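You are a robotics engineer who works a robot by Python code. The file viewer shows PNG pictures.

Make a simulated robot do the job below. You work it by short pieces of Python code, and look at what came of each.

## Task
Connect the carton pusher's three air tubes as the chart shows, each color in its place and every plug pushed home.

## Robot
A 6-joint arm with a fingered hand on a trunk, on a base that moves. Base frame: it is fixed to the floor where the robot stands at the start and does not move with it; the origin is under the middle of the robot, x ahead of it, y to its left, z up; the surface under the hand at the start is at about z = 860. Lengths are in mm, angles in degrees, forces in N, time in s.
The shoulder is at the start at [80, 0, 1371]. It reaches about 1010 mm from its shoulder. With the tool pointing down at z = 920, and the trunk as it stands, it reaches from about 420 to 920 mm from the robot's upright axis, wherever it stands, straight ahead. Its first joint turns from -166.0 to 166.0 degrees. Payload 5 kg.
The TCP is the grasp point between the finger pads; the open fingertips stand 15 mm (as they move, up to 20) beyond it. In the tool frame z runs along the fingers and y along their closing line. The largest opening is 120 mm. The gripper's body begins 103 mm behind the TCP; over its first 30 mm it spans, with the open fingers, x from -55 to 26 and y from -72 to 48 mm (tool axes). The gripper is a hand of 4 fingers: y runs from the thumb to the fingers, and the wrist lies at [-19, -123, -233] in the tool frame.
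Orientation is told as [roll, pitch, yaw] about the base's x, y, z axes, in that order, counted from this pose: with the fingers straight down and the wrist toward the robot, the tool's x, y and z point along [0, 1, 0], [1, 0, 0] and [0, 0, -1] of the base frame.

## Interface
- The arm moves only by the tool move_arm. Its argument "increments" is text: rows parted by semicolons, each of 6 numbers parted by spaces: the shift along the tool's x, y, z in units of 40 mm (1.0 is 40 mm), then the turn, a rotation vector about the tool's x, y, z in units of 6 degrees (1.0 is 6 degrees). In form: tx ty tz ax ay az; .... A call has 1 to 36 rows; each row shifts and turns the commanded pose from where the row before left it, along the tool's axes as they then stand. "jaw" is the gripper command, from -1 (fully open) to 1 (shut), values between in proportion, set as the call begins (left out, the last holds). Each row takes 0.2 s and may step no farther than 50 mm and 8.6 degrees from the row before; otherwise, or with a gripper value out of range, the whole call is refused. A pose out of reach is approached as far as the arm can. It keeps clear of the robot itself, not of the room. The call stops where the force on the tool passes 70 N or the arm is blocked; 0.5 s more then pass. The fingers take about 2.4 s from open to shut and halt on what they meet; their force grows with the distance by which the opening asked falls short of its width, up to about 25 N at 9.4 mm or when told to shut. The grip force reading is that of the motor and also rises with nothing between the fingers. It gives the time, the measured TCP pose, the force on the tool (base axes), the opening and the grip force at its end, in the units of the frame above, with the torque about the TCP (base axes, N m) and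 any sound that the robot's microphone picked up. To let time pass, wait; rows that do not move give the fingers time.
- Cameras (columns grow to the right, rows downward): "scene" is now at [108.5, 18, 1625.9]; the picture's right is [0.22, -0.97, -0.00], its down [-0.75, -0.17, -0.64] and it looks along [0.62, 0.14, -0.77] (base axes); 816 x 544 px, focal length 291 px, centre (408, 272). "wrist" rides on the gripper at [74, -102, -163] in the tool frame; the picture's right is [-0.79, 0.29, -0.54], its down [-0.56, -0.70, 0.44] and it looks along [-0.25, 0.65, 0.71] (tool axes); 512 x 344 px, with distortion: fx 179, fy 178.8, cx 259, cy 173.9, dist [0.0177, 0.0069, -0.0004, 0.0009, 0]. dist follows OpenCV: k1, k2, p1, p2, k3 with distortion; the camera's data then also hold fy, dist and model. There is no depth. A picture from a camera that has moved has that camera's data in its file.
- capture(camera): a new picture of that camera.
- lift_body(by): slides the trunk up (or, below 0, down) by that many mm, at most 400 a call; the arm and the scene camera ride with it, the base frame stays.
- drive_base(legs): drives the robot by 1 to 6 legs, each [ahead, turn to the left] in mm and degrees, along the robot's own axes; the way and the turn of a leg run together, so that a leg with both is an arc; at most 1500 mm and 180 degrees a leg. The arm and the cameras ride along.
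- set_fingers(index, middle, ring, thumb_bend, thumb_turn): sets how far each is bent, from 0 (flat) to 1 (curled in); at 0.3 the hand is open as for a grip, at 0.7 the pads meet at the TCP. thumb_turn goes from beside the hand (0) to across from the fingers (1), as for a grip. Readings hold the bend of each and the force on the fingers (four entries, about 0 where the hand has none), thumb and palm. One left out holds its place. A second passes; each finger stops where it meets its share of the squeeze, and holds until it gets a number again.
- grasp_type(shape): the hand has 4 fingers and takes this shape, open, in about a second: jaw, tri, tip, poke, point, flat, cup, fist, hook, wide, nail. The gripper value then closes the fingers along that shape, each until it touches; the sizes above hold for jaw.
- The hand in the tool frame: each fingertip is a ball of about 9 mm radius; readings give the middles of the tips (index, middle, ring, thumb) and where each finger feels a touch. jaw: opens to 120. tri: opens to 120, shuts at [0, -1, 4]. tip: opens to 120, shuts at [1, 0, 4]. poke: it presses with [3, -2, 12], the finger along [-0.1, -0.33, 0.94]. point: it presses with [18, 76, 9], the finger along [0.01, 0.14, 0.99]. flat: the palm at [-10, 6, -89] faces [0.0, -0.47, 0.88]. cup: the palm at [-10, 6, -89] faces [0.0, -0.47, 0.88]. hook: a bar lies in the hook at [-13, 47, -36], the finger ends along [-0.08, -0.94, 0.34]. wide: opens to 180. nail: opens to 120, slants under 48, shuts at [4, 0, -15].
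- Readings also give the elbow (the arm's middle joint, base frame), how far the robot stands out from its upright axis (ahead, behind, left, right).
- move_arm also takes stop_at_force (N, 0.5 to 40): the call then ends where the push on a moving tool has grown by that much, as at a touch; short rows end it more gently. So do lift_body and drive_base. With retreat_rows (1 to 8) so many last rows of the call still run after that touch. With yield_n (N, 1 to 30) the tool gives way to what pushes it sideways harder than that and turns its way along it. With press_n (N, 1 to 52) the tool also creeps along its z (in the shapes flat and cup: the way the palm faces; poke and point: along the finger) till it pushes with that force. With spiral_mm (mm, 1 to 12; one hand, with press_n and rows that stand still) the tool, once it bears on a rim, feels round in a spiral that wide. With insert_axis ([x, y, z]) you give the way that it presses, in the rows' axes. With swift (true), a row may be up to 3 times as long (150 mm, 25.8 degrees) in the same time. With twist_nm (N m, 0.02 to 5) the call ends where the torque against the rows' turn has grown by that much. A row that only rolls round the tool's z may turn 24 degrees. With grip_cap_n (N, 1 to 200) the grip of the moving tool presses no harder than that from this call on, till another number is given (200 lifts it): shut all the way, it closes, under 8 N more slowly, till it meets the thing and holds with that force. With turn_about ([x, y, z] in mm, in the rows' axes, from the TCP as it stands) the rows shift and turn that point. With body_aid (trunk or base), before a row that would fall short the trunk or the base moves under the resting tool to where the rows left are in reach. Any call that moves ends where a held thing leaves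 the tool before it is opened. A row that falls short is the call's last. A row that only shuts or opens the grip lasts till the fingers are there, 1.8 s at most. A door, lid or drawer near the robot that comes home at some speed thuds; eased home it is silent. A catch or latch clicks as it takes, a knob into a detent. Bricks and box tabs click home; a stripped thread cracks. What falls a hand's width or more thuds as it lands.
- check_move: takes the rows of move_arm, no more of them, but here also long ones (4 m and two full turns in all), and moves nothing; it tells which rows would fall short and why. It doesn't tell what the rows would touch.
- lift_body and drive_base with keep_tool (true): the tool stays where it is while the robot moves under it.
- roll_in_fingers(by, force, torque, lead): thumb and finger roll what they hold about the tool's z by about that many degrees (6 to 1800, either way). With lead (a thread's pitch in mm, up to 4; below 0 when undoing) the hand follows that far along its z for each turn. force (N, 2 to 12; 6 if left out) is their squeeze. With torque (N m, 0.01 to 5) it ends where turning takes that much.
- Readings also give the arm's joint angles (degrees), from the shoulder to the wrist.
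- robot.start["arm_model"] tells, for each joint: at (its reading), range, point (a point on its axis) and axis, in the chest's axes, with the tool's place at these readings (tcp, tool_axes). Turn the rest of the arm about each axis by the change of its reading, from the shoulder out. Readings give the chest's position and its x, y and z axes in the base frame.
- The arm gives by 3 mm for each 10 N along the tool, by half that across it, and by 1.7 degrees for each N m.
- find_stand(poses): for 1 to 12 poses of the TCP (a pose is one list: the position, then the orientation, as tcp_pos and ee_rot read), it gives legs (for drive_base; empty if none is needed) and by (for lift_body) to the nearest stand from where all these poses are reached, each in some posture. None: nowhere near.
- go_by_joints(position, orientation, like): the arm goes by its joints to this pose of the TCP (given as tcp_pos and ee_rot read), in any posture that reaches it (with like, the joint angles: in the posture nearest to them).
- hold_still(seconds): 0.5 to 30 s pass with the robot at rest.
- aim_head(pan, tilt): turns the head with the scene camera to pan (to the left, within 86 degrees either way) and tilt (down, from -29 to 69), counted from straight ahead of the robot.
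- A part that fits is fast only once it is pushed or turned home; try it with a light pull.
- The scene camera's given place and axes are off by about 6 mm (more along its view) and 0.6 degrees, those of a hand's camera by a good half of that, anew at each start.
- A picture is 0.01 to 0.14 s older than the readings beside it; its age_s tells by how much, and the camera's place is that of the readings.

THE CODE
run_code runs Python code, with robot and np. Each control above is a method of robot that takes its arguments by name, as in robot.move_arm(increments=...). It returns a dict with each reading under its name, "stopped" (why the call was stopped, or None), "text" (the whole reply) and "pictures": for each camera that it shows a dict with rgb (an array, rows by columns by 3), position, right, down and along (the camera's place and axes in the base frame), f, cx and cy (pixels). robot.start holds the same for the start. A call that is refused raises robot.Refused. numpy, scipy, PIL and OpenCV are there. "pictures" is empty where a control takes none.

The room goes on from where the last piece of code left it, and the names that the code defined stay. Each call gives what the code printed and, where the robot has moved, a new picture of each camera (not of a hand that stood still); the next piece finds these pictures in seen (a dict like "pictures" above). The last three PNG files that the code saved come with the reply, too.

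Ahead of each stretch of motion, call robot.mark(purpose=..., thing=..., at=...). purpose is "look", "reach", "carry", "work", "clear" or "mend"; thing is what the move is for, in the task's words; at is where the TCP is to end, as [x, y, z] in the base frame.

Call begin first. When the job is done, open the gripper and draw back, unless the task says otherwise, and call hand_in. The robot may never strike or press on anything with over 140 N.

Request:
begin()

```text
The code runs in /workdir/runs/start0.
time: 0.0
tcp_pos: [713.7, -60.1, 1168.0]
ee_rot: [0.0, -0.2, 0.0]
contact_force: [0.6, 0.3, -0.2]
wrist_torque: [-0.02, 0.03, 0.0]
finger_gap: 119.5
grip_force: 0.0
shape: jaw
bend: [0.3, 0.3, 0.3, 0.3, 0.97]
finger forces: [0.0, 0.0, 0.1, 0.0, 0.1, 0.0]
fingertips: [[8.3, 66.9, 3.2], [-14.0, 68.5, 5.3], [-35.8, 69.3, -0.4], [-0.2, -69.4, 2.0]]
joint angles: [8.8, 46.6, 0.0, 105.5, 5.9, -115.2, -4.5]
elbow: [399.7, -49.7, 1119.2]
trunk travel left (down, up): [-650.0, 190.0]
robot x, y, heading: [4.4, -1.0, -0.1]
stands out: [805.0, 296.0, 338.0, 338.0]
chest position: [-0.2, 0.1, 1370.7]
chest axes: [[1.0, 0.0, -0.0001], [0.0, 1.0, 0.0], [0.0001, 0.0, 1.0]]
head pan, tilt: [13.0, 50.4]
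at 0 s; pictures: scene, wrist
```

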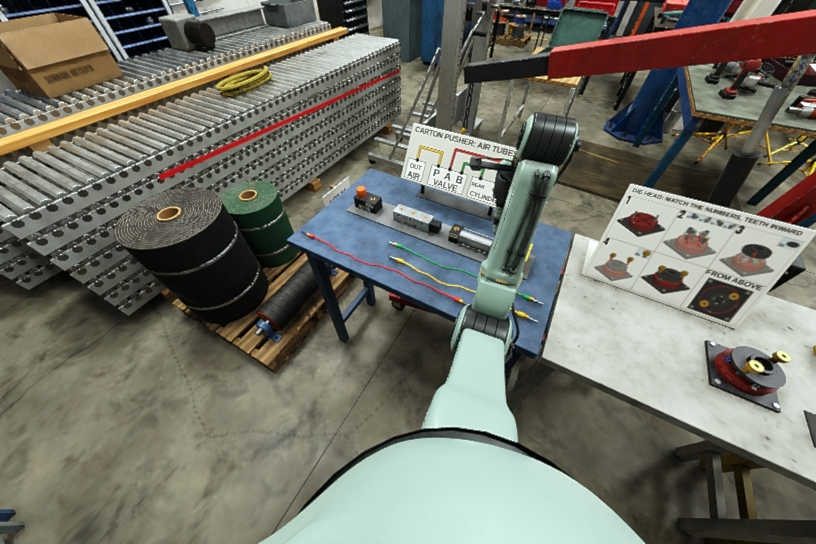

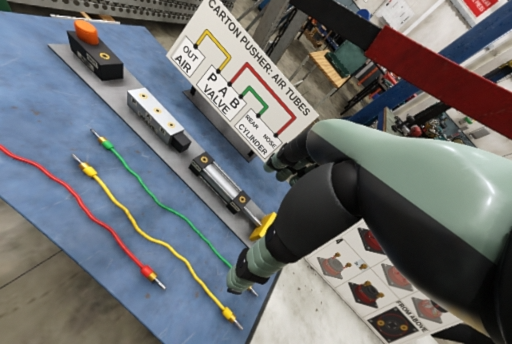

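```python
from PIL import Image
import cv2, json
print(robot.start.keys())
for k,v in robot.start['pictures'].items():
    print(k,{a:(b if a!='rgb' else b.shape) for a,b in v.items()})
print(robot.start['arm_model'])
def crop(p,x0,y0,x1,y1,s,name):
    im=Image.fromarray(p['rgb']).crop((x0,y0,x1,y1)).resize((int((x1-x0)*s),int((y1-y0)*s)),Image.BICUBIC)
    im.save(name)
S0=robot.start['pictures']['scene']; W0=robot.start['pictures']['wrist']
crop(S0,280,110,580,370,4,'a.png')
crop(W0,0,0,340,344,3.5,'b.png')
```

```text
dict_keys(['stopped', 'text', 'time', 'tcp_pos', 'ee_rot', 'contact_force', 'wrist_torque', 'finger_gap', 'grip_force', 'shape', 'bend', 'finger forces', 'fingertips', 'joint angles', 'elbow', 'trunk travel left (down, up)', 'robot x, y, heading', 'stands out', 'chest position', 'chest axes', 'head pan, tilt', 'pictures', 'arm_model'])
scene {'position': array([ 108.5,   18. , 1625.9]), 'right': array([ 2.245e-01, -9.745e-01, -1.000e-04]), 'down': array([-0.7507, -0.1729, -0.6376]), 'along': array([ 0.6214,  0.1432, -0.7703]), 'f': 290.8, 'cx': 408.0, 'cy': 272.0, 'age_s': 0.054, 'rgb': (544, 816, 3)}
wrist {'position': array([ 611.4,   14.7, 1331.9]), 'right': array([ 0.2857, -0.7888,  0.5442]), 'down': array([-0.6989, -0.56  , -0.4449]), 'along': array([ 0.6556, -0.2532, -0.7113]), 'f': 179.0, 'cx': 259.0, 'cy': 173.9, 'fy': 178.8, 'dist': array([ 0.0177,  0.0069, -0.0004,  0.0009,  0.    ]), 'model': 'radial', 'age_s': 0.024, 'rgb': (344, 512, 3)}
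{'at': [8.8, 46.61, 0.0, 105.54, 5.87, -115.17, -4.53], 'range': [[-164.0, 164.0], [-66.0, 124.0], [0.0, 0.0], [2.0, 147.0], [-164.0, 164.0], [-115.0, 115.0], [-172.0, 172.0]], 'point': [[79.8, 0.0, 105.1], [79.8, 0.0, 0.1], [167.6, -13.5, -83.8], [398.5, -49.3, -251.4], [482.5, -62.3, -173.3], [589.2, -78.8, 31.0], [631.5, -78.8, -24.7]], 'axis': [[0.0001, 0.0, -1.0], [-0.1529, -0.9882, 0.0], [0.0, 0.0, 0.0], [-0.1529, -0.9882, 0.0], [0.4615, -0.0714, 0.8842], [-0.0628, -0.9969, -0.0477], [0.6046, 0.0, -0.7965]], 'slides': [False, False, False, False, False, False, False], 'tcp': [713.0, -59.3, -201.5], 'tool_axes': [[-0.0001, 1.0, 0.0], [1.0, 0.0001, 0.0035], [0.0035, 0.0, -1.0]]}
at 0 s; pictures: a.png, b.png
```

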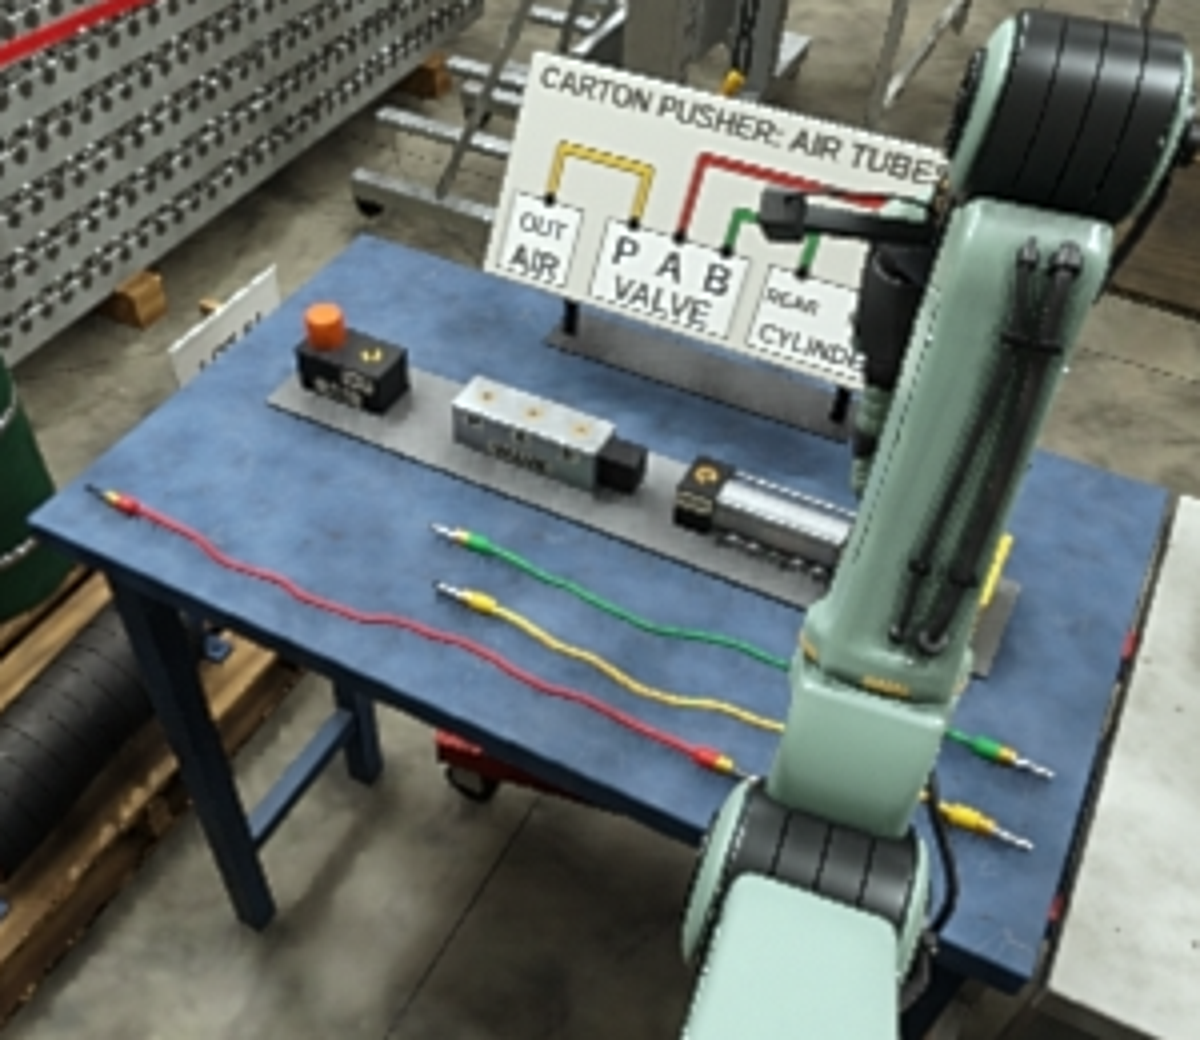

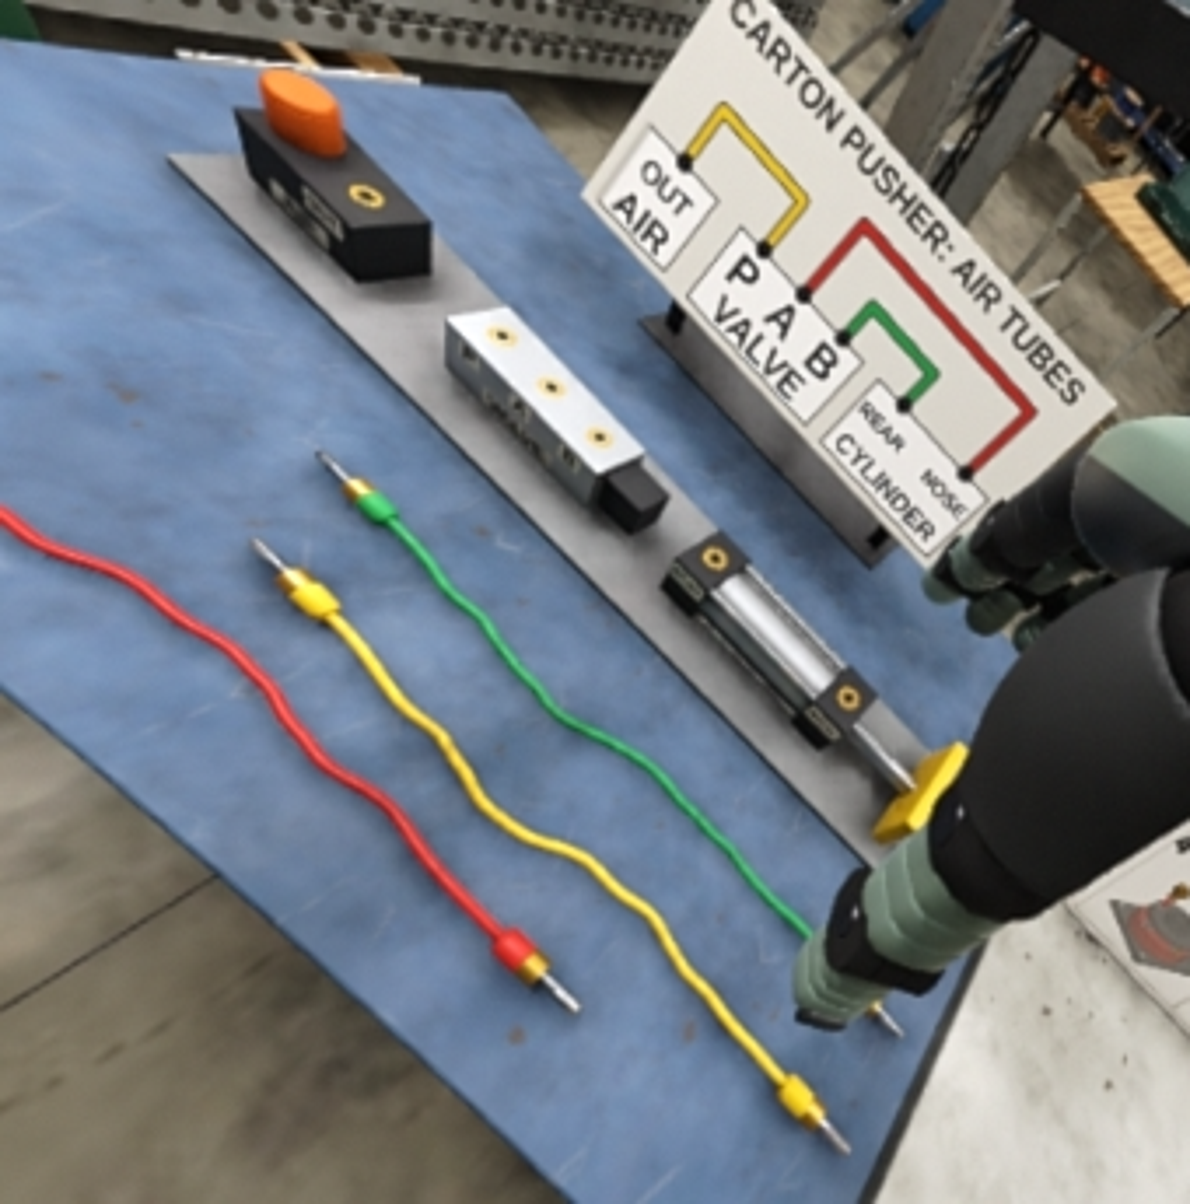

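```python
from scipy.spatial.transform import Rotation as Rot
np.set_printoptions(precision=1,suppress=True,linewidth=160)
def ray(p,u,v):
    if 'dist' in p:
        K=np.array([[p['f'],0,p['cx']],[0,p.get('fy',p['f']),p['cy']],[0,0,1]])
        x,y=cv2.undistortPoints(np.array([[[u,v]]],float),K,np.array(p['dist']))[0,0]
    else:
        x,y=(u-p['cx'])/p['f'],(v-p['cy'])/p['f']
    d=p['along']+x*p['right']+y*p['down']
    return np.array(p['position'],float),d/np.linalg.norm(d)
def proj(p,X):
    d=np.array(X,float)-p['position']
    c=np.array([d@p['right'],d@p['down'],d@p['along']])
    if 'dist' in p:
        K=np.array([[p['f'],0,p['cx']],[0,p.get('fy',p['f']),p['cy']],[0,0,1]])
        return cv2.projectPoints(c.reshape(1,1,3),np.zeros(3),np.zeros(3),K,np.array(p['dist']))[0][0,0]
    return np.array([p['cx']+p['f']*c[0]/c[2],p['cy']+p['f']*c[1]/c[2]])
def onz(p,u,v,z):
    o,d=ray(p,u,v); return o+d*(z-o[2])/d[2]
def tri(obs):
    A=np.zeros((3,3));b=np.zeros(3);rs=[]
    for p,u,v in obs:
        o,d=ray(p,u,v);M=np.eye(3)-np.outer(d,d);A+=M;b+=M@o;rs.append((o,d))
    X=np.linalg.solve(A,b)
    return X,np.array([np.linalg.norm(np.cross(X-o,d)) for o,d in rs])
# pixel from crop coords (pixel centres at integers)
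sa=lambda x,y:(S0,280+x/4-0.5,110+y/4-0.5)
wb=lambda x,y:(W0,x/3.5-0.5,y/3.5-0.5)
pts={'OUT':((371,355),(366,196)),'P':((487,397),(502,335)),'A':((533,413),(551,386)),'B':((581,430),(599,437)),'REAR':((706,474),(714,558)),
'gL tip':((432,526),(319,453)),'gL body':((478,543),(378,508)),'yL tip':((436,585),(254,541)),'yL body':((480,602),(314,598)),
'rR body':((706,757),(514,950)),'yR tip':((1031,847),(847,1151)),'yR body':((962,817),(797,1097)),'gR tip':((1053,774),(901,1034)),
'tablecorner':((363,235),(505,92)),'plate':((268,402),(167,156)),'knob':((324,312),(298,85)),'chartBL':((484,270),(582,195)),'chartP':((634,224),(765,249))}
for k,(a,b) in pts.items():
    X,e=tri([sa(*a),wb(*b)]);print(k,X,e, onz(*sa(*a),865),onz(*wb(*b),865))
print('NOSE',onz(*wb(848,697),905))
print('rL',onz(*sa(88,487),865),onz(*sa(126,505),865))
```

```text
OUT [1009.7  370.5  925.7] [0.7 0.7] [1088.9  401.6  865. ] [1068.3  422.9  865. ]
P [970.5 243.7 929. ] [1.5 1.5] [1047.5  263.1  865. ] [1029.4  281.7  865. ]
A [956.6 196.2 929.5] [1.8 1.8] [1032.9  211.1  865. ] [1013.9  227.3  865. ]
B [942.2 148.2 929.8] [2.1 2.1] [1017.7  158.3  865. ] [997.4 172.  865. ]
REAR [914.4  30.  923. ] [3.1 3.1] [980.3  27.6 865. ] [958.   35.7 865. ]
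gL tip [843.7 266.2 874.6] [2. 2.] [851.3 267.5 865. ] [850.  273.7 865. ]
gL body [831.7 219.7 874.6] [2. 2.] [839.3 220.4 865. ] [837.5 226.1 865. ]
yL tip [776.9 244.4 870.2] [2. 2.] [779.9 244.  865. ] [779.8 249.2 865. ]
yL body [764.  200.6 871.7] [1.4 1.4] [769.  200.9 865. ] [766.8 204.7 865. ]
rR body [649.  -10.4 865.6] [2.3 2.3] [649.5 -12.8 865. ] [649.   -8.1 865. ]
yR tip [ 625.9 -258.4  858.8] [2.4 2.4] [ 623.1 -258.5  865. ] [ 625.  -252.2  865. ]
yR body [ 639.6 -208.8  862.4] [0.8 0.8] [ 638.3 -208.8  865. ] [ 639.3 -206.6  865. ]
gR tip [ 698.3 -278.5  856.9] [3.2 3.2] [ 694.3 -278.6  865. ] [ 695.5 -270.   865. ]
tablecorner [1309.9  481.   866.7] [0.8 0.8] [1314.2  482.5  865. ] [1311.1  481.9  865. ]
plate [979.6 476.3 872.9] [0.2 0.2] [988.9 481.2 865. ] [985.7 484.  865. ]
knob [1022.6  419.5  959.4] [0.4 0.4] [1152.8  476.6  865. ] [1126.1  521.4  865. ]
chartBL [1100.5  277.   977.8] [0.4 0.4] [1274.   322.4  865. ] [1255.5  360.2  865. ]
chartP [1069.8  128.8 1064.1] [0.5 0.5] [1411.8  168.2  865. ] [1409.1  213.4  865. ]
NOSE [ 886.3 -117.1  905. ]
rL [828.6 603.9 865. ] [813.6 557.5 865. ]
at 0 s; pictures: none, as the robot has not moved
```

```python
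for k,xy in {'FL':(28,520),'FR':(1032,980),'BR':(1172,492),'BL':(363,235),'plateFL':(268,402),'plateFR':(985,677)}.items():
    print(k,onz(*sa(*xy),860))
print('chartTR',onz(*wb(1116,404),1150),'chartTL',onz(*sa(533,52),1150))
print('chartBR',onz(*wb(926,560),978))
print('T of title',tri([sa(547,75),wb(741,13)]))
print('boom',tri([(S0,549,65),(W0,375,42)]))
AM=robot.start['arm_model']
JP=np.array(AM['point']);JA=np.array(AM['axis']);Q0=np.array(AM['at']);JR=np.array(AM['range'])
idx=[0,1,3,4,5,6]
def fk(q):
    R=np.eye(3);t=np.zeros(3);P=[]
    for i in range(7):
        P.append(R@JP[i]+t)
        if i==2: continue
        a=JA[i]/np.linalg.norm(JA[i]);Ri=Rot.from_rotvec(a*np.radians(q[i]-Q0[i])).as_matrix()
        t=R@(JP[i]-Ri@JP[i])+t;R=R@Ri
    return R@np.array(AM['tcp'])+t,R@np.array(AM['tool_axes']).T,np.array(P)
R0=np.array([[0,1,0],[1,0,0],[0,0,-1.]]).T
def Rof(e): return Rot.from_euler('xyz',e,degrees=True).as_matrix()@R0
def eul(R): return Rot.from_matrix(R@R0.T).as_euler('xyz',degrees=True)
from scipy.optimize import least_squares
def ik(p,R,stand,q0=None):
    # stand: x,y,heading,chest z
    Rz=Rot.from_euler('z',stand[2],degrees=True).as_matrix();c=np.array([stand[0],stand[1],stand[3]])
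    pl=Rz.T@(np.array(p)-c);Rl=Rz.T@R
    q=np.array(Q0 if q0 is None else q0,float)
    def f(x):
        qq=q.copy();qq[idx]=x;a,b,_=fk(qq)
        return np.r_[a-pl,200*Rot.from_matrix(b@Rl.T).as_rotvec()]
    x0=np.clip(q[idx],JR[idx,0]+.5,JR[idx,1]-.5)
    s=least_squares(f,x0,bounds=(JR[idx,0],JR[idx,1]))
    q[idx]=s.x
    return q,np.linalg.norm(s.fun),fk(q)[2]@Rz.T+c
Z=np.array([0,0,1.])
def hv(deg): return np.array([np.cos(np.radians(deg)),np.sin(np.radians(deg)),0])
def Rgrasp(tipdeg,case,th=45):
    # plug tip direction (azimuth), case +1: tip along +x tool, -1: along -x
    p=hv(tipdeg);c,s=np.cos(np.radians(th)),np.sin(np.radians(th))
    z=p*s-Z*c; x=case*(p*c+Z*s); return np.array([x,np.cross(z,x),z]).T
def Rins(hdeg,case,th=45):
    h=hv(hdeg);c,s=np.cos(np.radians(th)),np.sin(np.radians(th))
    z=h*c-Z*s; x=case*(-h*s-Z*c); return np.array([x,np.cross(z,x),z]).T
Aport=np.array([957,196,0.]);nn=hv(-16.5);ll=hv(73.5)
T=lambda l,n,z:Aport+l*ll+n*nn+z*Z
poses={'gL':(T(-13,-127,872),Rgrasp(73.5,1)),'B':(T(-50,0,950),Rins(-16.5-60,1)),
'gR':(T(-370,-110,872),Rgrasp(-106.5,-1)),'REAR':(T(-171,0,950),Rins(-16.5+60,-1)),
'rR':(T(-285,-237,872),Rgrasp(-106.5,-1)),'NOSE':(T(-320,0,950),Rins(-16.5+60,-1)),
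'rL':(T(180,-230,872),Rgrasp(73.5,1)),'A':(T(0,0,950),Rins(-16.5-45,1)),
'yL':(T(-50,-186,872),Rgrasp(73.5,1)),'OUT':(T(182,0,950),Rins(-16.5,1)),'P':(T(50,0,950),Rins(-16.5,-1)),'yR':(T(-130,-160,872),Rgrasp(-106.5,-1))}
for st in [(0,0,0,1371),(*T(-100,-740,0)[:2],-16.5,1371),(*T(-200,-760,0)[:2],-16.5,1371)]:
    print(np.array(st))
    for k,(p,R) in poses.items():
        q,e,P=ik(p,R,st,[0,50,0,70,0,-60,0]);print(' ',k,q[idx],round(e,1),'elbow',P[3],'wrist',P[5])
```

```text
FL [778.5 642.2 860. ]
FR [ 517.8 -255.6  860. ]
BR [1061.  -412.8  860. ]
BL [1322.1  485.6  860. ]
plateFL [994.7 484.2 860. ]
plateFR [ 786.4 -231.1  860. ]
chartTR [1072.9 -140.7 1150. ] chartTL [1195.8  250.5 1150. ]
chartBR [ 997.4 -108.9  978. ]
T of title (array([1197.5,  238.9, 1126.4]), array([3.3, 3.3]))
boom (array([1397.5, -191. , 1303.9]), array([1.3, 1.3]))
[   0    0    0 1371]
  gL [ -8.1  31.9  60.8  23.6 -41.   30. ] 0.0 elbow [ 325.1   35.1 1045.7] wrist [ 662.9   83.4 1022.9]
  B [-19.6  66.   11.9 -54.8 -43.8  17.5] 30.4 elbow [ 445.   129.8 1240.6] wrist [ 750.5  238.2 1131.5]
  gR [ -5.   32.6  64.2 -51.1 -73.5  10.5] 0.0 elbow [ 330.7   22.1 1048.9] wrist [ 671.4   52.1 1050.5]
  REAR [  0.2  36.6  65.4  -3.6 -46.6  63.2] 0.0 elbow [ 353.9   -0.7 1067.6] wrist [ 694.3   -1.6 1100.9]
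  rR [-19.   21.2  82.9 -54.  -88.8  13.1] 0.0 elbow [ 253.1   59.5 1005.5] wrist [ 573.8  169.7 1050.5]
  NOSE [ 14.2  32.6  72.6  11.6 -50.7  45.4] 0.0 elbow [ 324.2  -61.7 1049.1] wrist [ 652.  -144.5 1100.9]
  rL [-28.9  37.2  51.3  -3.4 -33.   63.1] 0.0 elbow [ 322.5  134.  1070.4] wrist [ 619.   297.7 1022.9]
  A [-20.2  65.7  11.9 -49.1 -33.8   5.1] 26.4 elbow [ 443.   133.9 1239.2] wrist [ 746.8  245.8 1128.9]
  yL [ -7.1  20.5  79.3  21.8 -47.9  32.6] 0.0 elbow [ 257.    22.2 1003.2] wrist [ 595.8   64.7 1022.9]
  OUT [-21.6  65.5  11.9  26.3 -15.8 -89.2] 82.1 elbow [ 439.1  142.3 1237.4] wrist [ 739.6  261.3 1125.5]
  P [-25.9  65.5  11.9 -54.  -62.4 157.6] 99.7 elbow [ 427.6  169.  1237.9] wrist [ 718.4  310.3 1126.4]
  yR [-25.8  59.3  11.9 -58.  -75.9  44.4] 0.4 elbow [ 412.7  161.3 1196.6] wrist [ 691.1  296.1 1050.7]
[ 219.1  310.3  -16.5 1371. ]
  gL [ 12.6   6.2  99.1  45.6 -72.6   2.3] 0.0 elbow [367.5 247.6 970.5] wrist [ 662.9   83.4 1022.9]
  B [-14.   19.9  98.3 -24.  -67.7 -33.2] 0.0 elbow [ 470.7  280.  1001.6] wrist [ 788.   266.1 1128.5]
  gR [ 15.6  10.1  98.8 -26.4 -59.4 -28.3] 0.0 elbow [388.3 229.5 977.1] wrist [ 671.4   52.1 1050.5]
  REAR [ 19.5  18.6  95.5  29.1 -66.2  26.4] 0.0 elbow [430.4 189.8 997.6] wrist [ 694.3   -1.6 1100.9]
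  rR [  6.5  -9.4 120.7 -32.8 -65.7 -21.3] 0.0 elbow [269.3 298.8 963.1] wrist [ 573.8  169.7 1050.5]
  NOSE [ 34.   28.   80.4  40.3 -69.3  10.9] 0.0 elbow [ 439.1  113.6 1029.9] wrist [ 652.  -144.5 1100.9]
  rL [-18.3  -7.3 114.   24.7 -56.3  30. ] 0.0 elbow [282.5 287.2 962.3] wrist [ 619.   297.7 1022.9]
  A [-14.4  18.5 100.6 -11.5 -64.6 -46.8] 0.0 elbow [461.3 281.5 997.2] wrist [ 776.9  270.  1128.5]
  yL [ 20.1  -0.2 106.7  48.7 -78.7  -1.9] 0.0 elbow [325.4 265.5 963.8] wrist [ 595.8   64.7 1022.9]
  OUT [-17.3  25.3  89.7  26.5 -65.7 -88.3] 0.0 elbow [ 504.8  290.7 1019.7] wrist [ 829.   295.5 1128.5]
  P [-29.5  27.1  82.  -53.3 -90.1 125.6] 0.0 elbow [ 509.8  337.2 1026.3] wrist [ 835.   412.5 1100.9]
  yR [-17.8   3.6 107.  -47.1 -79.8  -2.7] 0.0 elbow [359.9 289.1 967.2] wrist [ 691.6  296.4 1050.5]
[ 171.5  220.1  -16.5 1371. ]
  gL [ -1.1   7.6  97.4  38.1 -63.5  12.7] 0.0 elbow [336.7 173.  972.6] wrist [ 662.9   83.4 1022.9]
  B [-23.7  26.8  87.3 -32.3 -68.2 -22.7] 0.0 elbow [ 464.5  225.  1025.2] wrist [ 788.   266.1 1128.5]
  gR [  2.4  10.6  98.1 -36.2 -65.7 -16.3] 0.0 elbow [355.2 160.6 978.1] wrist [ 671.4   52.1 1050.5]
  REAR [  7.5  18.1  96.3  19.3 -61.9  37.5] 0.0 elbow [397.  131.  996.1] wrist [ 694.3   -1.6 1100.9]
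  rR [-11.6  -5.9 117.4 -44.  -76.4  -7.5] 0.0 elbow [244.5 197.7 962.1] wrist [ 573.8  169.7 1050.5]
  NOSE [ 23.8  23.6  87.7  32.9 -65.8  21.1] 0.0 elbow [ 399.6   69.2 1013.6] wrist [ 652.  -144.5 1100.9]
  rL [-31.6   1.2 105.1  12.1 -51.8  44.8] 0.0 elbow [293.6 209.7 964.9] wrist [ 619.   297.7 1022.9]
  A [-24.3  25.4  89.6 -20.7 -63.1 -36.1] 0.0 elbow [ 455.6  225.9 1019.9] wrist [ 776.9  270.  1128.5]
  yL [  4.4  -0.5 106.9  41.1 -68.1   9.2] 0.0 elbow [281.1 184.8 963.7] wrist [ 595.8   64.7 1022.9]
  OUT [-26.1  33.3  76.1  20.3 -57.3 -82.3] 0.0 elbow [ 500.3  240.  1052.1] wrist [ 829.   295.5 1128.5]
  P [-36.6  38.5  62.  -55.1 -90.6 136.6] 0.0 elbow [ 514.6  295.1 1076.8] wrist [ 835.   412.5 1100.9]
  yR [-29.1  11.6  96.8 -51.9 -86.5   5.9] 0.0 elbow [364.9 223.5 980.1] wrist [ 691.6  296.4 1050.5]
at 0 s; pictures: none, as the robot has not moved
```

```python
LOG=[]
def show(r,keys=('time','stopped','tcp_pos','ee_rot','contact_force','wrist_torque','finger_gap','grip_force','finger forces','fingertips','joint angles')):
    global last
    last=r;LOG.append(r)
    print({k:r.get(k) for k in keys})
    for ln in r['text'].split('\n'):
        if any(w in ln.lower() for w in ('sound','click','heard','thud','short','felt','sank','spiral')): print('   >>',ln)
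robot.mark(purpose='reach',thing='green tube, left plug',at=[905,105,1168])
r=robot.drive_base(legs=[[30,44],[200,0],[30,-44]])
show(r);print(r['text'])
```

```text
{'time': 6.8, 'stopped': None, 'tcp_pos': [911.4, 93.0, 1168.7], 'ee_rot': [0.0, -0.3, -0.7], 'contact_force': [-0.4, -0.3, -0.5], 'wrist_torque': [0.0, -0.02, -0.01], 'finger_gap': 119.9, 'grip_force': 0.1, 'finger forces': [0.1, 0.0, 0.1, 0.0, 0.0, 0.0], 'fingertips': [[8.3, 66.9, 3.2], [-14.0, 68.5, 5.3], [-35.8, 69.3, -0.4], [-0.2, -69.4, 2.0]], 'joint angles': [8.8, 46.7, 0.0, 105.5, 5.9, -115.2, -4.5]}
time: 6.8
tcp_pos: [911.4, 93.0, 1168.7]
ee_rot: [0.0, -0.3, -0.7]
contact_force: [-0.4, -0.3, -0.5]
wrist_torque: [0.0, -0.02, -0.01]
finger_gap: 119.9
grip_force: 0.1
shape: jaw
bend: [0.3, 0.3, 0.3, 0.3, 0.97]
finger forces: [0.1, 0.0, 0.1, 0.0, 0.0, 0.0]
fingertips: [[8.3, 66.9, 3.2], [-14.0, 68.5, 5.3], [-35.8, 69.3, -0.4], [-0.2, -69.4, 2.0]]
joint angles: [8.8, 46.7, 0.0, 105.5, 5.9, -115.2, -4.5]
elbow: [595.4, 106.6, 1120.1]
trunk travel left (down, up): [-650.0, 190.0]
robot x, y, heading: [200.8, 159.3, -0.7]
stands out: [805.0, 296.0, 338.0, 338.0]
chest position: [198.2, 159.4, 1370.0]
chest axes: [[0.9999, -0.0117, 0.0001], [0.0117, 0.9999, 0.0003], [-0.0001, -0.0003, 1.0]]
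head pan, tilt: [13.0, 50.4]
at 7 s; pictures: scene, wrist
```

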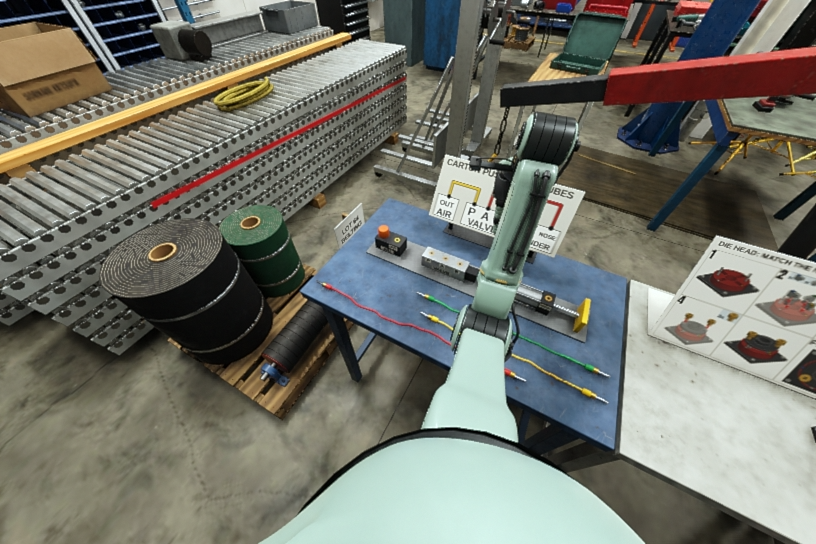

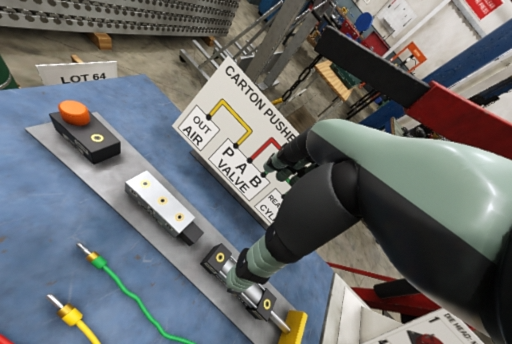

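```python
S1=seen['scene'];W1=seen['wrist']
crop(S1,300,200,640,430,4,'a.png')
crop(W1,20,80,320,344,4,'b.png')
r=robot.grasp_type(shape='tip');show(r);print(r['bend'])
```

```text
{'time': 7.7, 'stopped': None, 'tcp_pos': [911.5, 93.5, 1168.6], 'ee_rot': [0.0, -0.3, -0.7], 'contact_force': [0.2, 0.7, -0.1], 'wrist_torque': [-0.02, 0.01, -0.01], 'finger_gap': 116.4, 'grip_force': 0.1, 'finger forces': [0.0, 0.1, 0.0, 0.0, 0.0, 0.0], 'fingertips': [[0.0, 62.4, 5.0], [-12.8, -4.0, -53.9], [-33.4, -9.0, -60.1], [0.3, -69.7, 1.5]], 'joint angles': [8.8, 46.7, 0.0, 105.5, 5.8, -115.2, -4.5]}
[0.32, 0.92, 0.92, 0.3, 0.97]
at 8 s; pictures: scene, wrist, a.png, b.png
```

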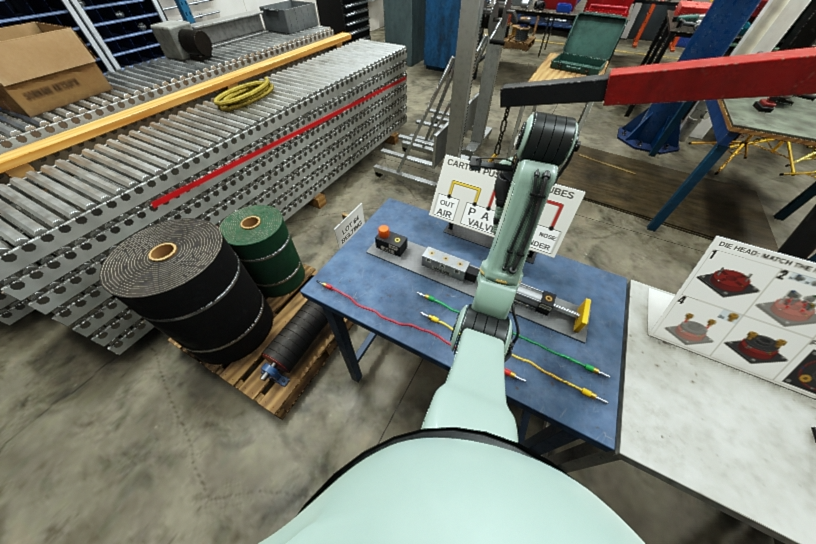

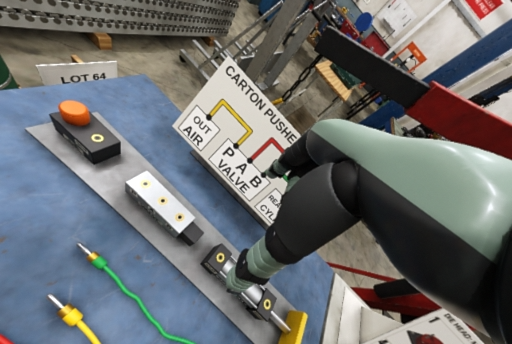

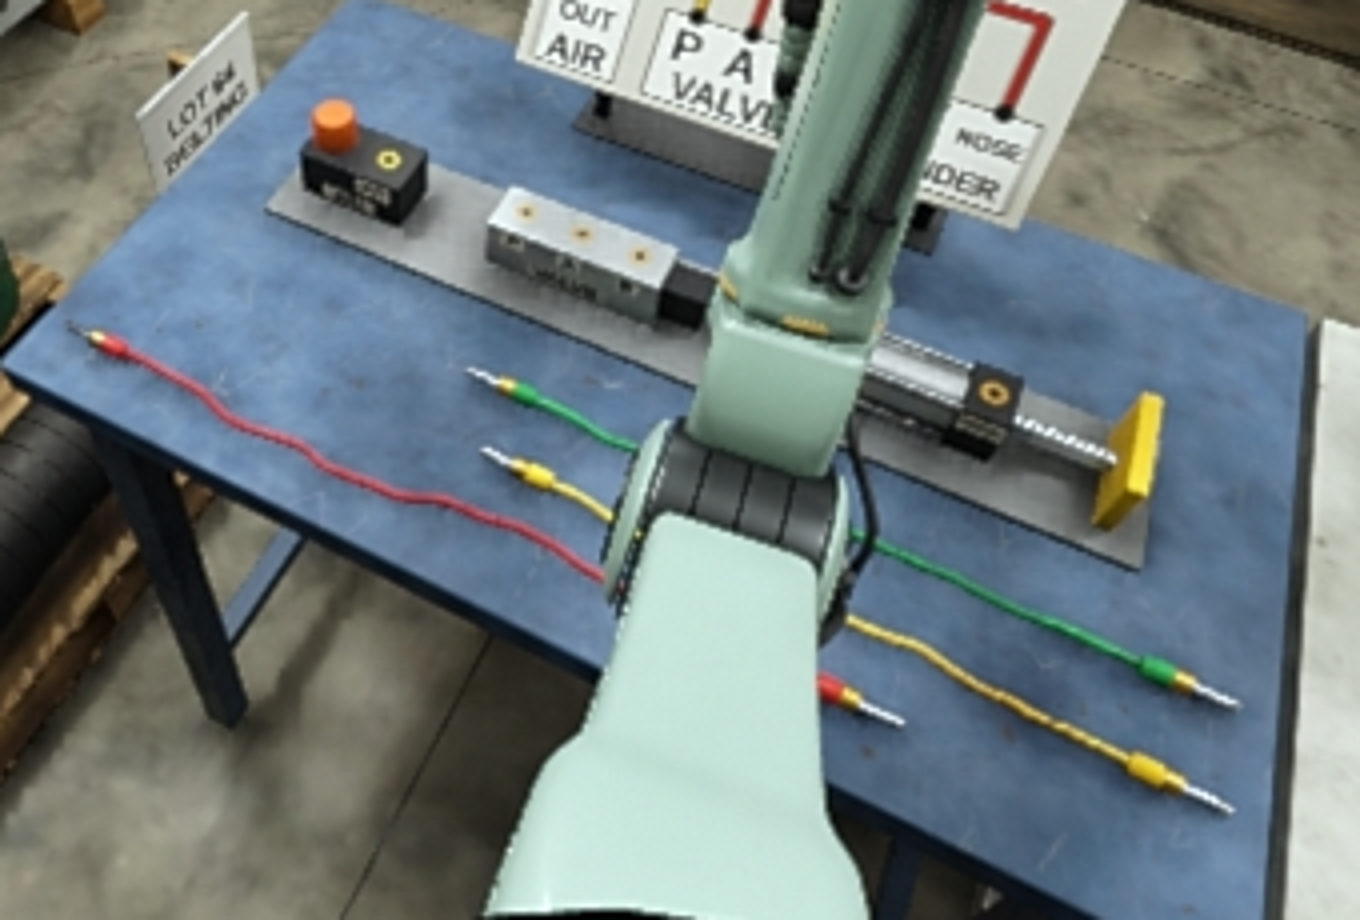

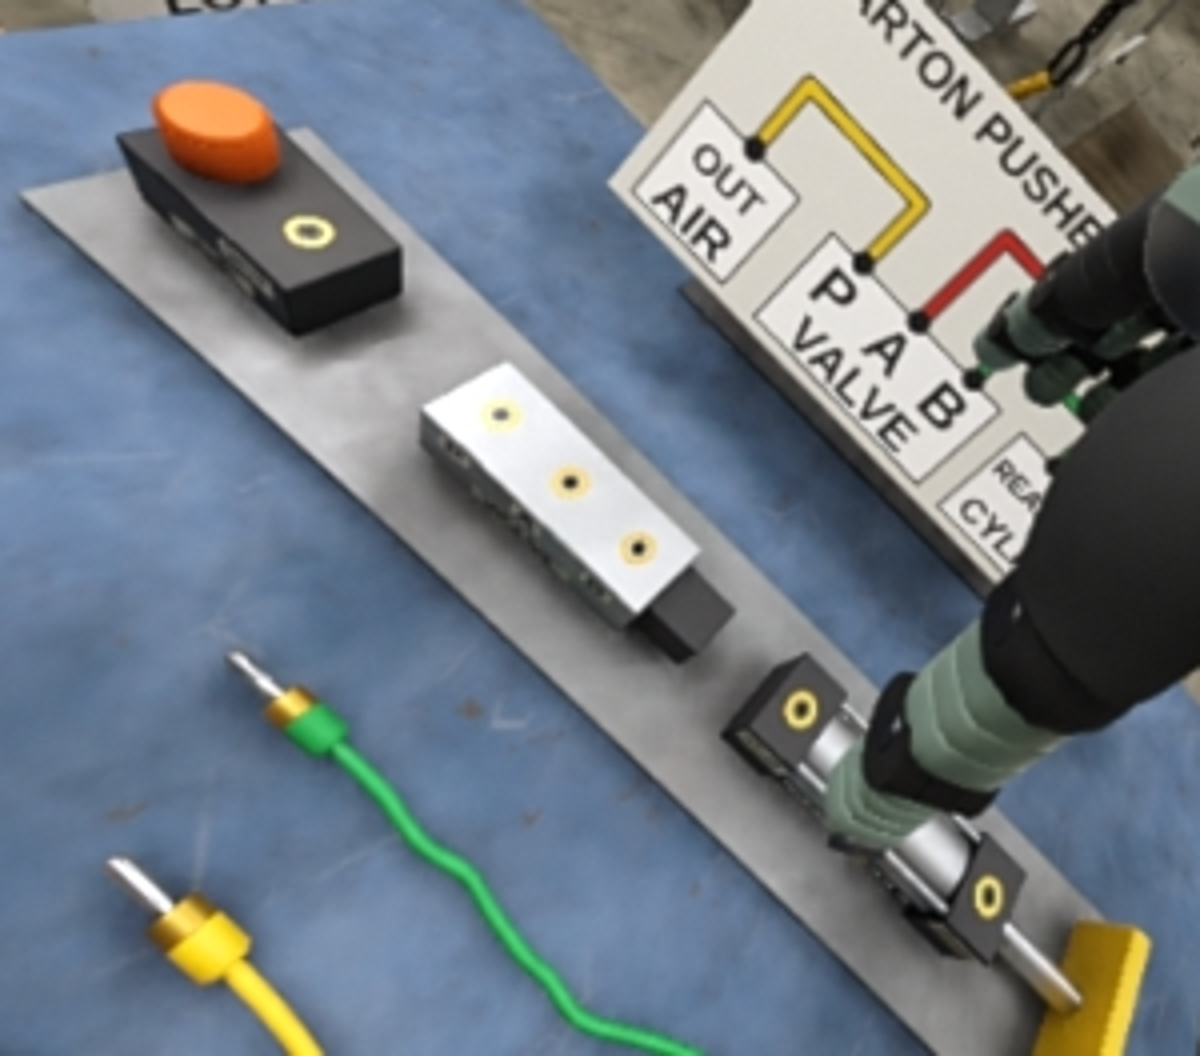

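```python
s1=lambda x,y:(S1,300+x/4-0.5,200+y/4-0.5)
w1=lambda x,y:(W1,20+x/4-0.5,80+y/4-0.5)
OBS={}
def add(k,*o): OBS.setdefault(k,[]).extend(o)
for k,(a,b) in pts.items():
    if k!='knob': add(k,sa(*a),wb(*b))
add('OUT',s1(388,159),w1(309,231));add('P',s1(526,211),w1(501,414));add('A',s1(582,233),w1(570,482));add('B',s1(640,256),w1(638,548))
add('REAR',w1(801,709));add('NOSE',wb(848,697),s1(993,391),w1(987,897))
add('gL tip',s1(468,370),w1(231,655));add('gL body',s1(525,393),w1(317,729))
add('yL tip',s1(483,451),w1(113,862));add('yL body',s1(539,476),w1(213,947))
add('yR tip',s1(1235,809));add('yR body',s1(1148,770));add('gR tip',s1(1240,707));add('gR body',s1(1159,670),sa(987,748))
add('rR tip',s1(905,722),wb(578,1009));add('rL body',s1(114,346),sa(126,505));add('rL tip',s1(68,325),sa(88,487))
add('plate',s1(265,209),w1(20,194));add('chartBL',s1(517,59),w1(609,182));add('chartP',w1(863,262))
add('chartOUT',w1(755,147),wb(685,161),sa(550,200));add('chartA',w1(920,321),wb(805,294),sa(680,237),s1(752,35))
CAL={'s':np.zeros(6),'w':np.zeros(6)}
def cc(p,cal=None):
    c=(cal or CAL)['w' if 'dist' in p else 's']
    M=np.array([p['right'],p['down'],p['along']]).T
    M2=M@Rot.from_rotvec(np.radians(c[3:])).as_matrix()
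    q=dict(p);q['position']=p['position']+M@c[:3];q['right'],q['down'],q['along']=M2.T
    return q
PT={}
def BA(verbose=True):
    ks=[k for k in OBS if len(OBS[k])>=2]
    x0=np.r_[CAL['s'],CAL['w'],np.concatenate([PT[k] if k in PT else tri(OBS[k])[0] for k in ks])]
    def f(x):
        cal={'s':x[:6],'w':x[6:12]};res=[x[:6]/[5,5,8,.6,.6,.6],x[6:12]/[3,3,4,.35,.35,.35]];cache={}
        for i,k in enumerate(ks):
            sg=0.3 if k in('OUT','P','A','B','REAR','NOSE') else 0.6
            for p,u,v in OBS[k]:
                if id(p) not in cache: cache[id(p)]=cc(p,cal)
                res.append((proj(cache[id(p)],x[12+3*i:15+3*i])-[u,v])/sg)
        return np.concatenate(res)
    s=least_squares(f,x0,loss='soft_l1',f_scale=2)
    CAL['s'],CAL['w']=s.x[:6],s.x[6:12]
    C=np.linalg.inv(s.jac.T@s.jac);sd=np.sqrt(np.diag(C))
    with np.printoptions(precision=2): print('cal',CAL,'sd',sd[:12])
    for i,k in enumerate(ks):
        PT[k]=s.x[12+3*i:15+3*i]
        if verbose is True or (verbose and k in verbose): print(k,PT[k],'sd',sd[12+3*i:15+3*i],'res',np.array([np.linalg.norm(proj(cc(p),PT[k])-[u,v]) for p,u,v in OBS[k]]))
BA()
```

```text
cal {'s': array([-2.26, -1.35, 12.83,  0.21, -0.14, -0.24]), 'w': array([ 0.94,  0.98, -1.83,  0.26, -0.18,  0.05])} sd [3.66 3.46 4.11 0.19 0.25 0.19 2.82 2.72 3.85 0.17 0.29 0.14]
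OUT [1010.8  375.5  925.9] sd [3.8 3.6 4.2] res [0.3 0.2 0.2 0.1]
P [975.5 250.3 926.5] sd [3.7 3.5 4.1] res [0.2 0.  0.2 0. ]
A [961.4 202.3 926.9] sd [3.7 3.5 4. ] res [0.1 0.1 0.1 0. ]
B [948.3 154.3 925.7] sd [3.7 3.5 4. ] res [0.  0.1 0.1 0. ]
REAR [914.   34.7 926. ] sd [3.7 3.5 3.9] res [0.1 0.2 0.1]
gL tip [844.4 270.8 876.2] sd [3.9 3.7 4.2] res [0.3 0.1 0.  0.1]
gL body [831.6 223.7 877.3] sd [3.9 3.7 4.2] res [0.1 0.1 0.1 0.2]
yL tip [775.2 246.8 875.6] sd [3.9 3.7 4. ] res [0.1 0.2 0.5 0.4]
yL body [762.1 201.  878.1] sd [3.8 3.7 3.9] res [0.7 0.5 0.3 0.7]
rR body [647.6  -6.1 876.5] sd [3.9 3.7 5.3] res [0.3 0.2]
yR tip [ 625.  -246.4  874.8] sd [3.9 4.1 4.9] res [0.4 0.3 0.5]
yR body [ 638.3 -198.9  876.7] sd [4.  4.1 5. ] res [0.9 0.6 0.2]
gR tip [ 694.6 -265.2  872.5] sd [4.1 4.3 5.4] res [0.3 0.3 0.2]
tablecorner [1315.1  489.5  865.6] sd [14.2  9.1  9.9] res [0. 0.]
plate [979.  481.  874.7] sd [4.1 4.2 4.8] res [0.3 0.3 0.2 0.3]
chartBL [1108.7  285.   973.6] sd [5.2 3.7 5.3] res [0.2 0.2 0.4 0.3]
chartP [1109.6  141.6 1041.8] sd [5.4 3.3 5.1] res [0.1 0.3 0.3]
NOSE [ 873.  -108.7  926.3] sd [3.7 3.6 4. ] res [0.2 0.1 0.1]
gR body [ 706.1 -216.2  876.8] sd [5.9 4.8 7.7] res [0.1 0.1]
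rR tip [635.1 -53.6 877.8] sd [3.9 3.8 6.2] res [0.1 0.1]
rL body [803.9 550.1 878.8] sd [10.2  8.  13. ] res [0.2 0.2]
rL tip [811.  590.1 886.1] sd [10.5  8.8 13.2] res [0.1 0.1]
chartOUT [1132.8  226.4 1042.4] sd [5.8 3.5 5.3] res [0.1 0.  0.2]
chartA [1096.5   96.8 1041.7] sd [5.1 3.3 4.9] res [0.1 0.2 0.2 0.5]
at 8 s; pictures: none, as the robot has not moved
```

```python
from scipy.spatial.transform import Slerp
def cur(): return np.array(last['tcp_pos'],float),Rof(last['ee_rot'])
def rows_from(poses,start=None):
    p,R=start or cur();out=[]
    for q,Q in poses:
        t=R.T@(q-p)/40;w=np.degrees(Rot.from_matrix(R.T@Q).as_rotvec())/6
        out.append(' '.join('%.4f'%v for v in np.r_[t,w]));p,R=q,Q
    return '; '.join(out)
from scipy.interpolate import PchipInterpolator,CubicSpline
from scipy.spatial.transform import RotationSpline
def path(wps,vs=35,vr=6.5,start=None,ease=True):
    # smooth path through waypoints, about vs mm / vr deg a row at most
    W=[start or cur()]+[(np.array(p,float),R) for p,R in wps]
    d=[max(np.linalg.norm(b[0]-a[0])/vs,np.degrees(Rot.from_matrix(a[1].T@b[1]).magnitude())/vr,1e-3) for a,b in zip(W,W[1:])]
    s=np.r_[0,np.cumsum(d)]
    P=PchipInterpolator(s,np.array([w[0] for w in W]));SL=Slerp(s,Rot.from_matrix([w[1] for w in W]))
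    n=int(np.ceil(s[-1]))
    if ease and n>=2:
        w=np.ones(n+2);w[0]=.5;w[-1]=.3;w[-2]=.7
    else: w=np.ones(n)
    u=np.cumsum(w)/w.sum()*s[-1];u[-1]=s[-1]
    return [(P(x),SL(x).as_matrix()) for x in u]
def stand():
    c=last['chest position'];ax=last['chest axes'][0]
    return (c[0],c[1],np.degrees(np.arctan2(ax[1],ax[0])) if False else last['robot x, y, heading'][2],c[2])
def sim(poses,every=3):
    q=np.array(last['joint angles'])
    for i,(p,R) in enumerate(poses):
        q,e,P=ik(p,R,stand(),q)
        if i%every==0 or i==len(poses)-1 or e>1: print(i,p,q[idx],round(e,1),'elb',P[3],'wr',P[5])
def go(poses,start=None,**kw):
    r=robot.move_arm(increments=rows_from(poses,start),**kw);show(r)
    p,R=cur();print('   err',p-poses[-1][0],np.degrees(Rot.from_matrix(R@poses[-1][1].T).as_rotvec()))
    return r
Rg=Rgrasp(74.8,1,30)
pre=PT['gL body']+[0,0,70]
P_=path([(pre,Rg)]);sim(P_)
print(robot.check_move(increments=rows_from(P_))['text'])
robot.mark(purpose='reach',thing='green tube, left plug',at=list(PT['gL body']))
r=go(P_,jaw=0.2)
```

```text
0 [ 906.8  101.2 1155.6] [   8.6   44.5  106.9    6.6 -114.2   -2.3] 0.0 elb [ 587.1  109.1 1106.8] wr [ 781.1   77.9 1386.7]
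3 [ 878.6  147.1 1077.5] [   7.4   31.2  113.8   11.1 -106.2    9.6] 0.0 elb [ 520.   124.9 1042. ] wr [ 744.2   93.5 1298.4]
6 [850.4 193.  999.3] [  5.6  17.6 116.9  14.5 -93.2  19.6] 0.0 elb [437.3 141.5 993.8] wr [ 705.1  112.3 1204.6]
9 [831.6 223.7 947.3] [  3.9   8.9 116.5  16.5 -81.9  25.1] 0.0 elb [379.5 150.9 974. ] wr [ 678.   127.2 1139.2]
every row is in reach
fingertips at the last pose, as now bent (base frame): [[892.0, 209.0, 944.0], [817.0, 188.0, 989.0], [807.0, 169.0, 984.0], [763.0, 242.0, 947.0]]
{'time': 10.2, 'stopped': None, 'tcp_pos': [830.4, 220.6, 947.4], 'ee_rot': [30.1, 0.2, -15.3], 'contact_force': [-0.3, -1.0, -0.1], 'wrist_torque': [-0.01, -0.01, -0.01], 'finger_gap': 48.4, 'grip_force': 0.1, 'finger forces': [0.1, 0.0, 0.0, 0.0, 0.0, 0.0], 'fingertips': [[0.9, 33.5, 5.0], [-11.6, -5.2, -55.5], [-32.8, -7.5, -65.3], [-0.1, -33.6, 4.7]], 'joint angles': [4.3, 8.9, 0.0, 116.5, 16.7, -82.2, 25.1]}
   err [-1.2 -3.1  0.1] [ 0.1  0.2 -0.1]
at 10 s; pictures: scene, wrist
```

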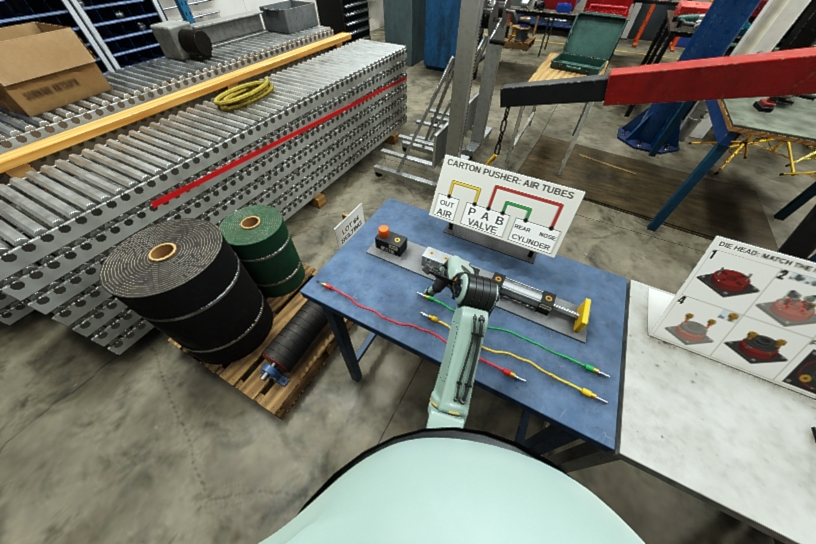

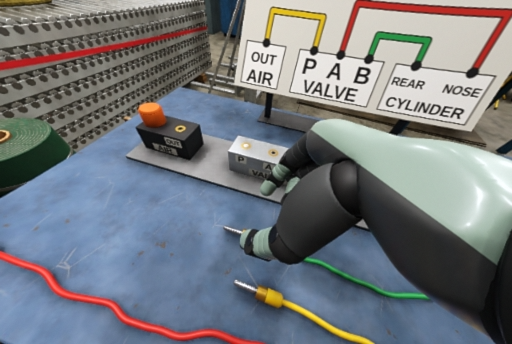

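```python
S2=seen['scene'];W2=seen['wrist']
crop(W2,120,90,340,320,5,'a.png')
crop(W2,230,0,512,130,4,'b.png')
crop(S2,360,140,620,330,5,'c.png')
for k in ['OUT','P','A','gL tip','gL body','yL tip','yL body','plate']: print(k,(proj(cc(W2),PT[k])+.5-[120,90])*5)
print(r['text'])
```

```text
OUT [290.  187.1]
P [618.9 270.7]
A [755.8 305.8]
gL tip [510.6 682. ]
gL body [668.7 731.4]
yL tip [562.  956.8]
yL body [ 751.8 1029. ]
plate [ 18.1 326.8]
time: 10.2
tcp_pos: [830.4, 220.6, 947.4]
ee_rot: [30.1, 0.2, -15.3]
contact_force: [-0.3, -1.0, -0.1]
wrist_torque: [-0.01, -0.01, -0.01]
finger_gap: 48.4
grip_force: 0.1
shape: tip
bend: [0.53, 0.93, 0.95, 0.54, 1.0]
finger forces: [0.1, 0.0, 0.0, 0.0, 0.0, 0.0]
fingertips: [[0.9, 33.5, 5.0], [-11.6, -5.2, -55.5], [-32.8, -7.5, -65.3], [-0.1, -33.6, 4.7]]
joint angles: [4.3, 8.9, 0.0, 116.5, 16.7, -82.2, 25.1]
elbow: [376.3, 151.2, 975.4]
joints allow a turn about the tool's z of: [60.0, -120.0]
trunk travel left (down, up): [-650.0, 190.0]
robot x, y, heading: [200.8, 159.3, -0.6]
stands out: [691.0, 296.0, 338.0, 338.0]
chest position: [198.5, 159.6, 1370.0]
chest axes: [[0.9999, -0.0113, -0.0002], [0.0113, 0.9999, 0.0001], [0.0002, -0.0001, 1.0]]
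head pan, tilt: [13.0, 50.4]
at 10 s; pictures: a.png, b.png, c.png
```

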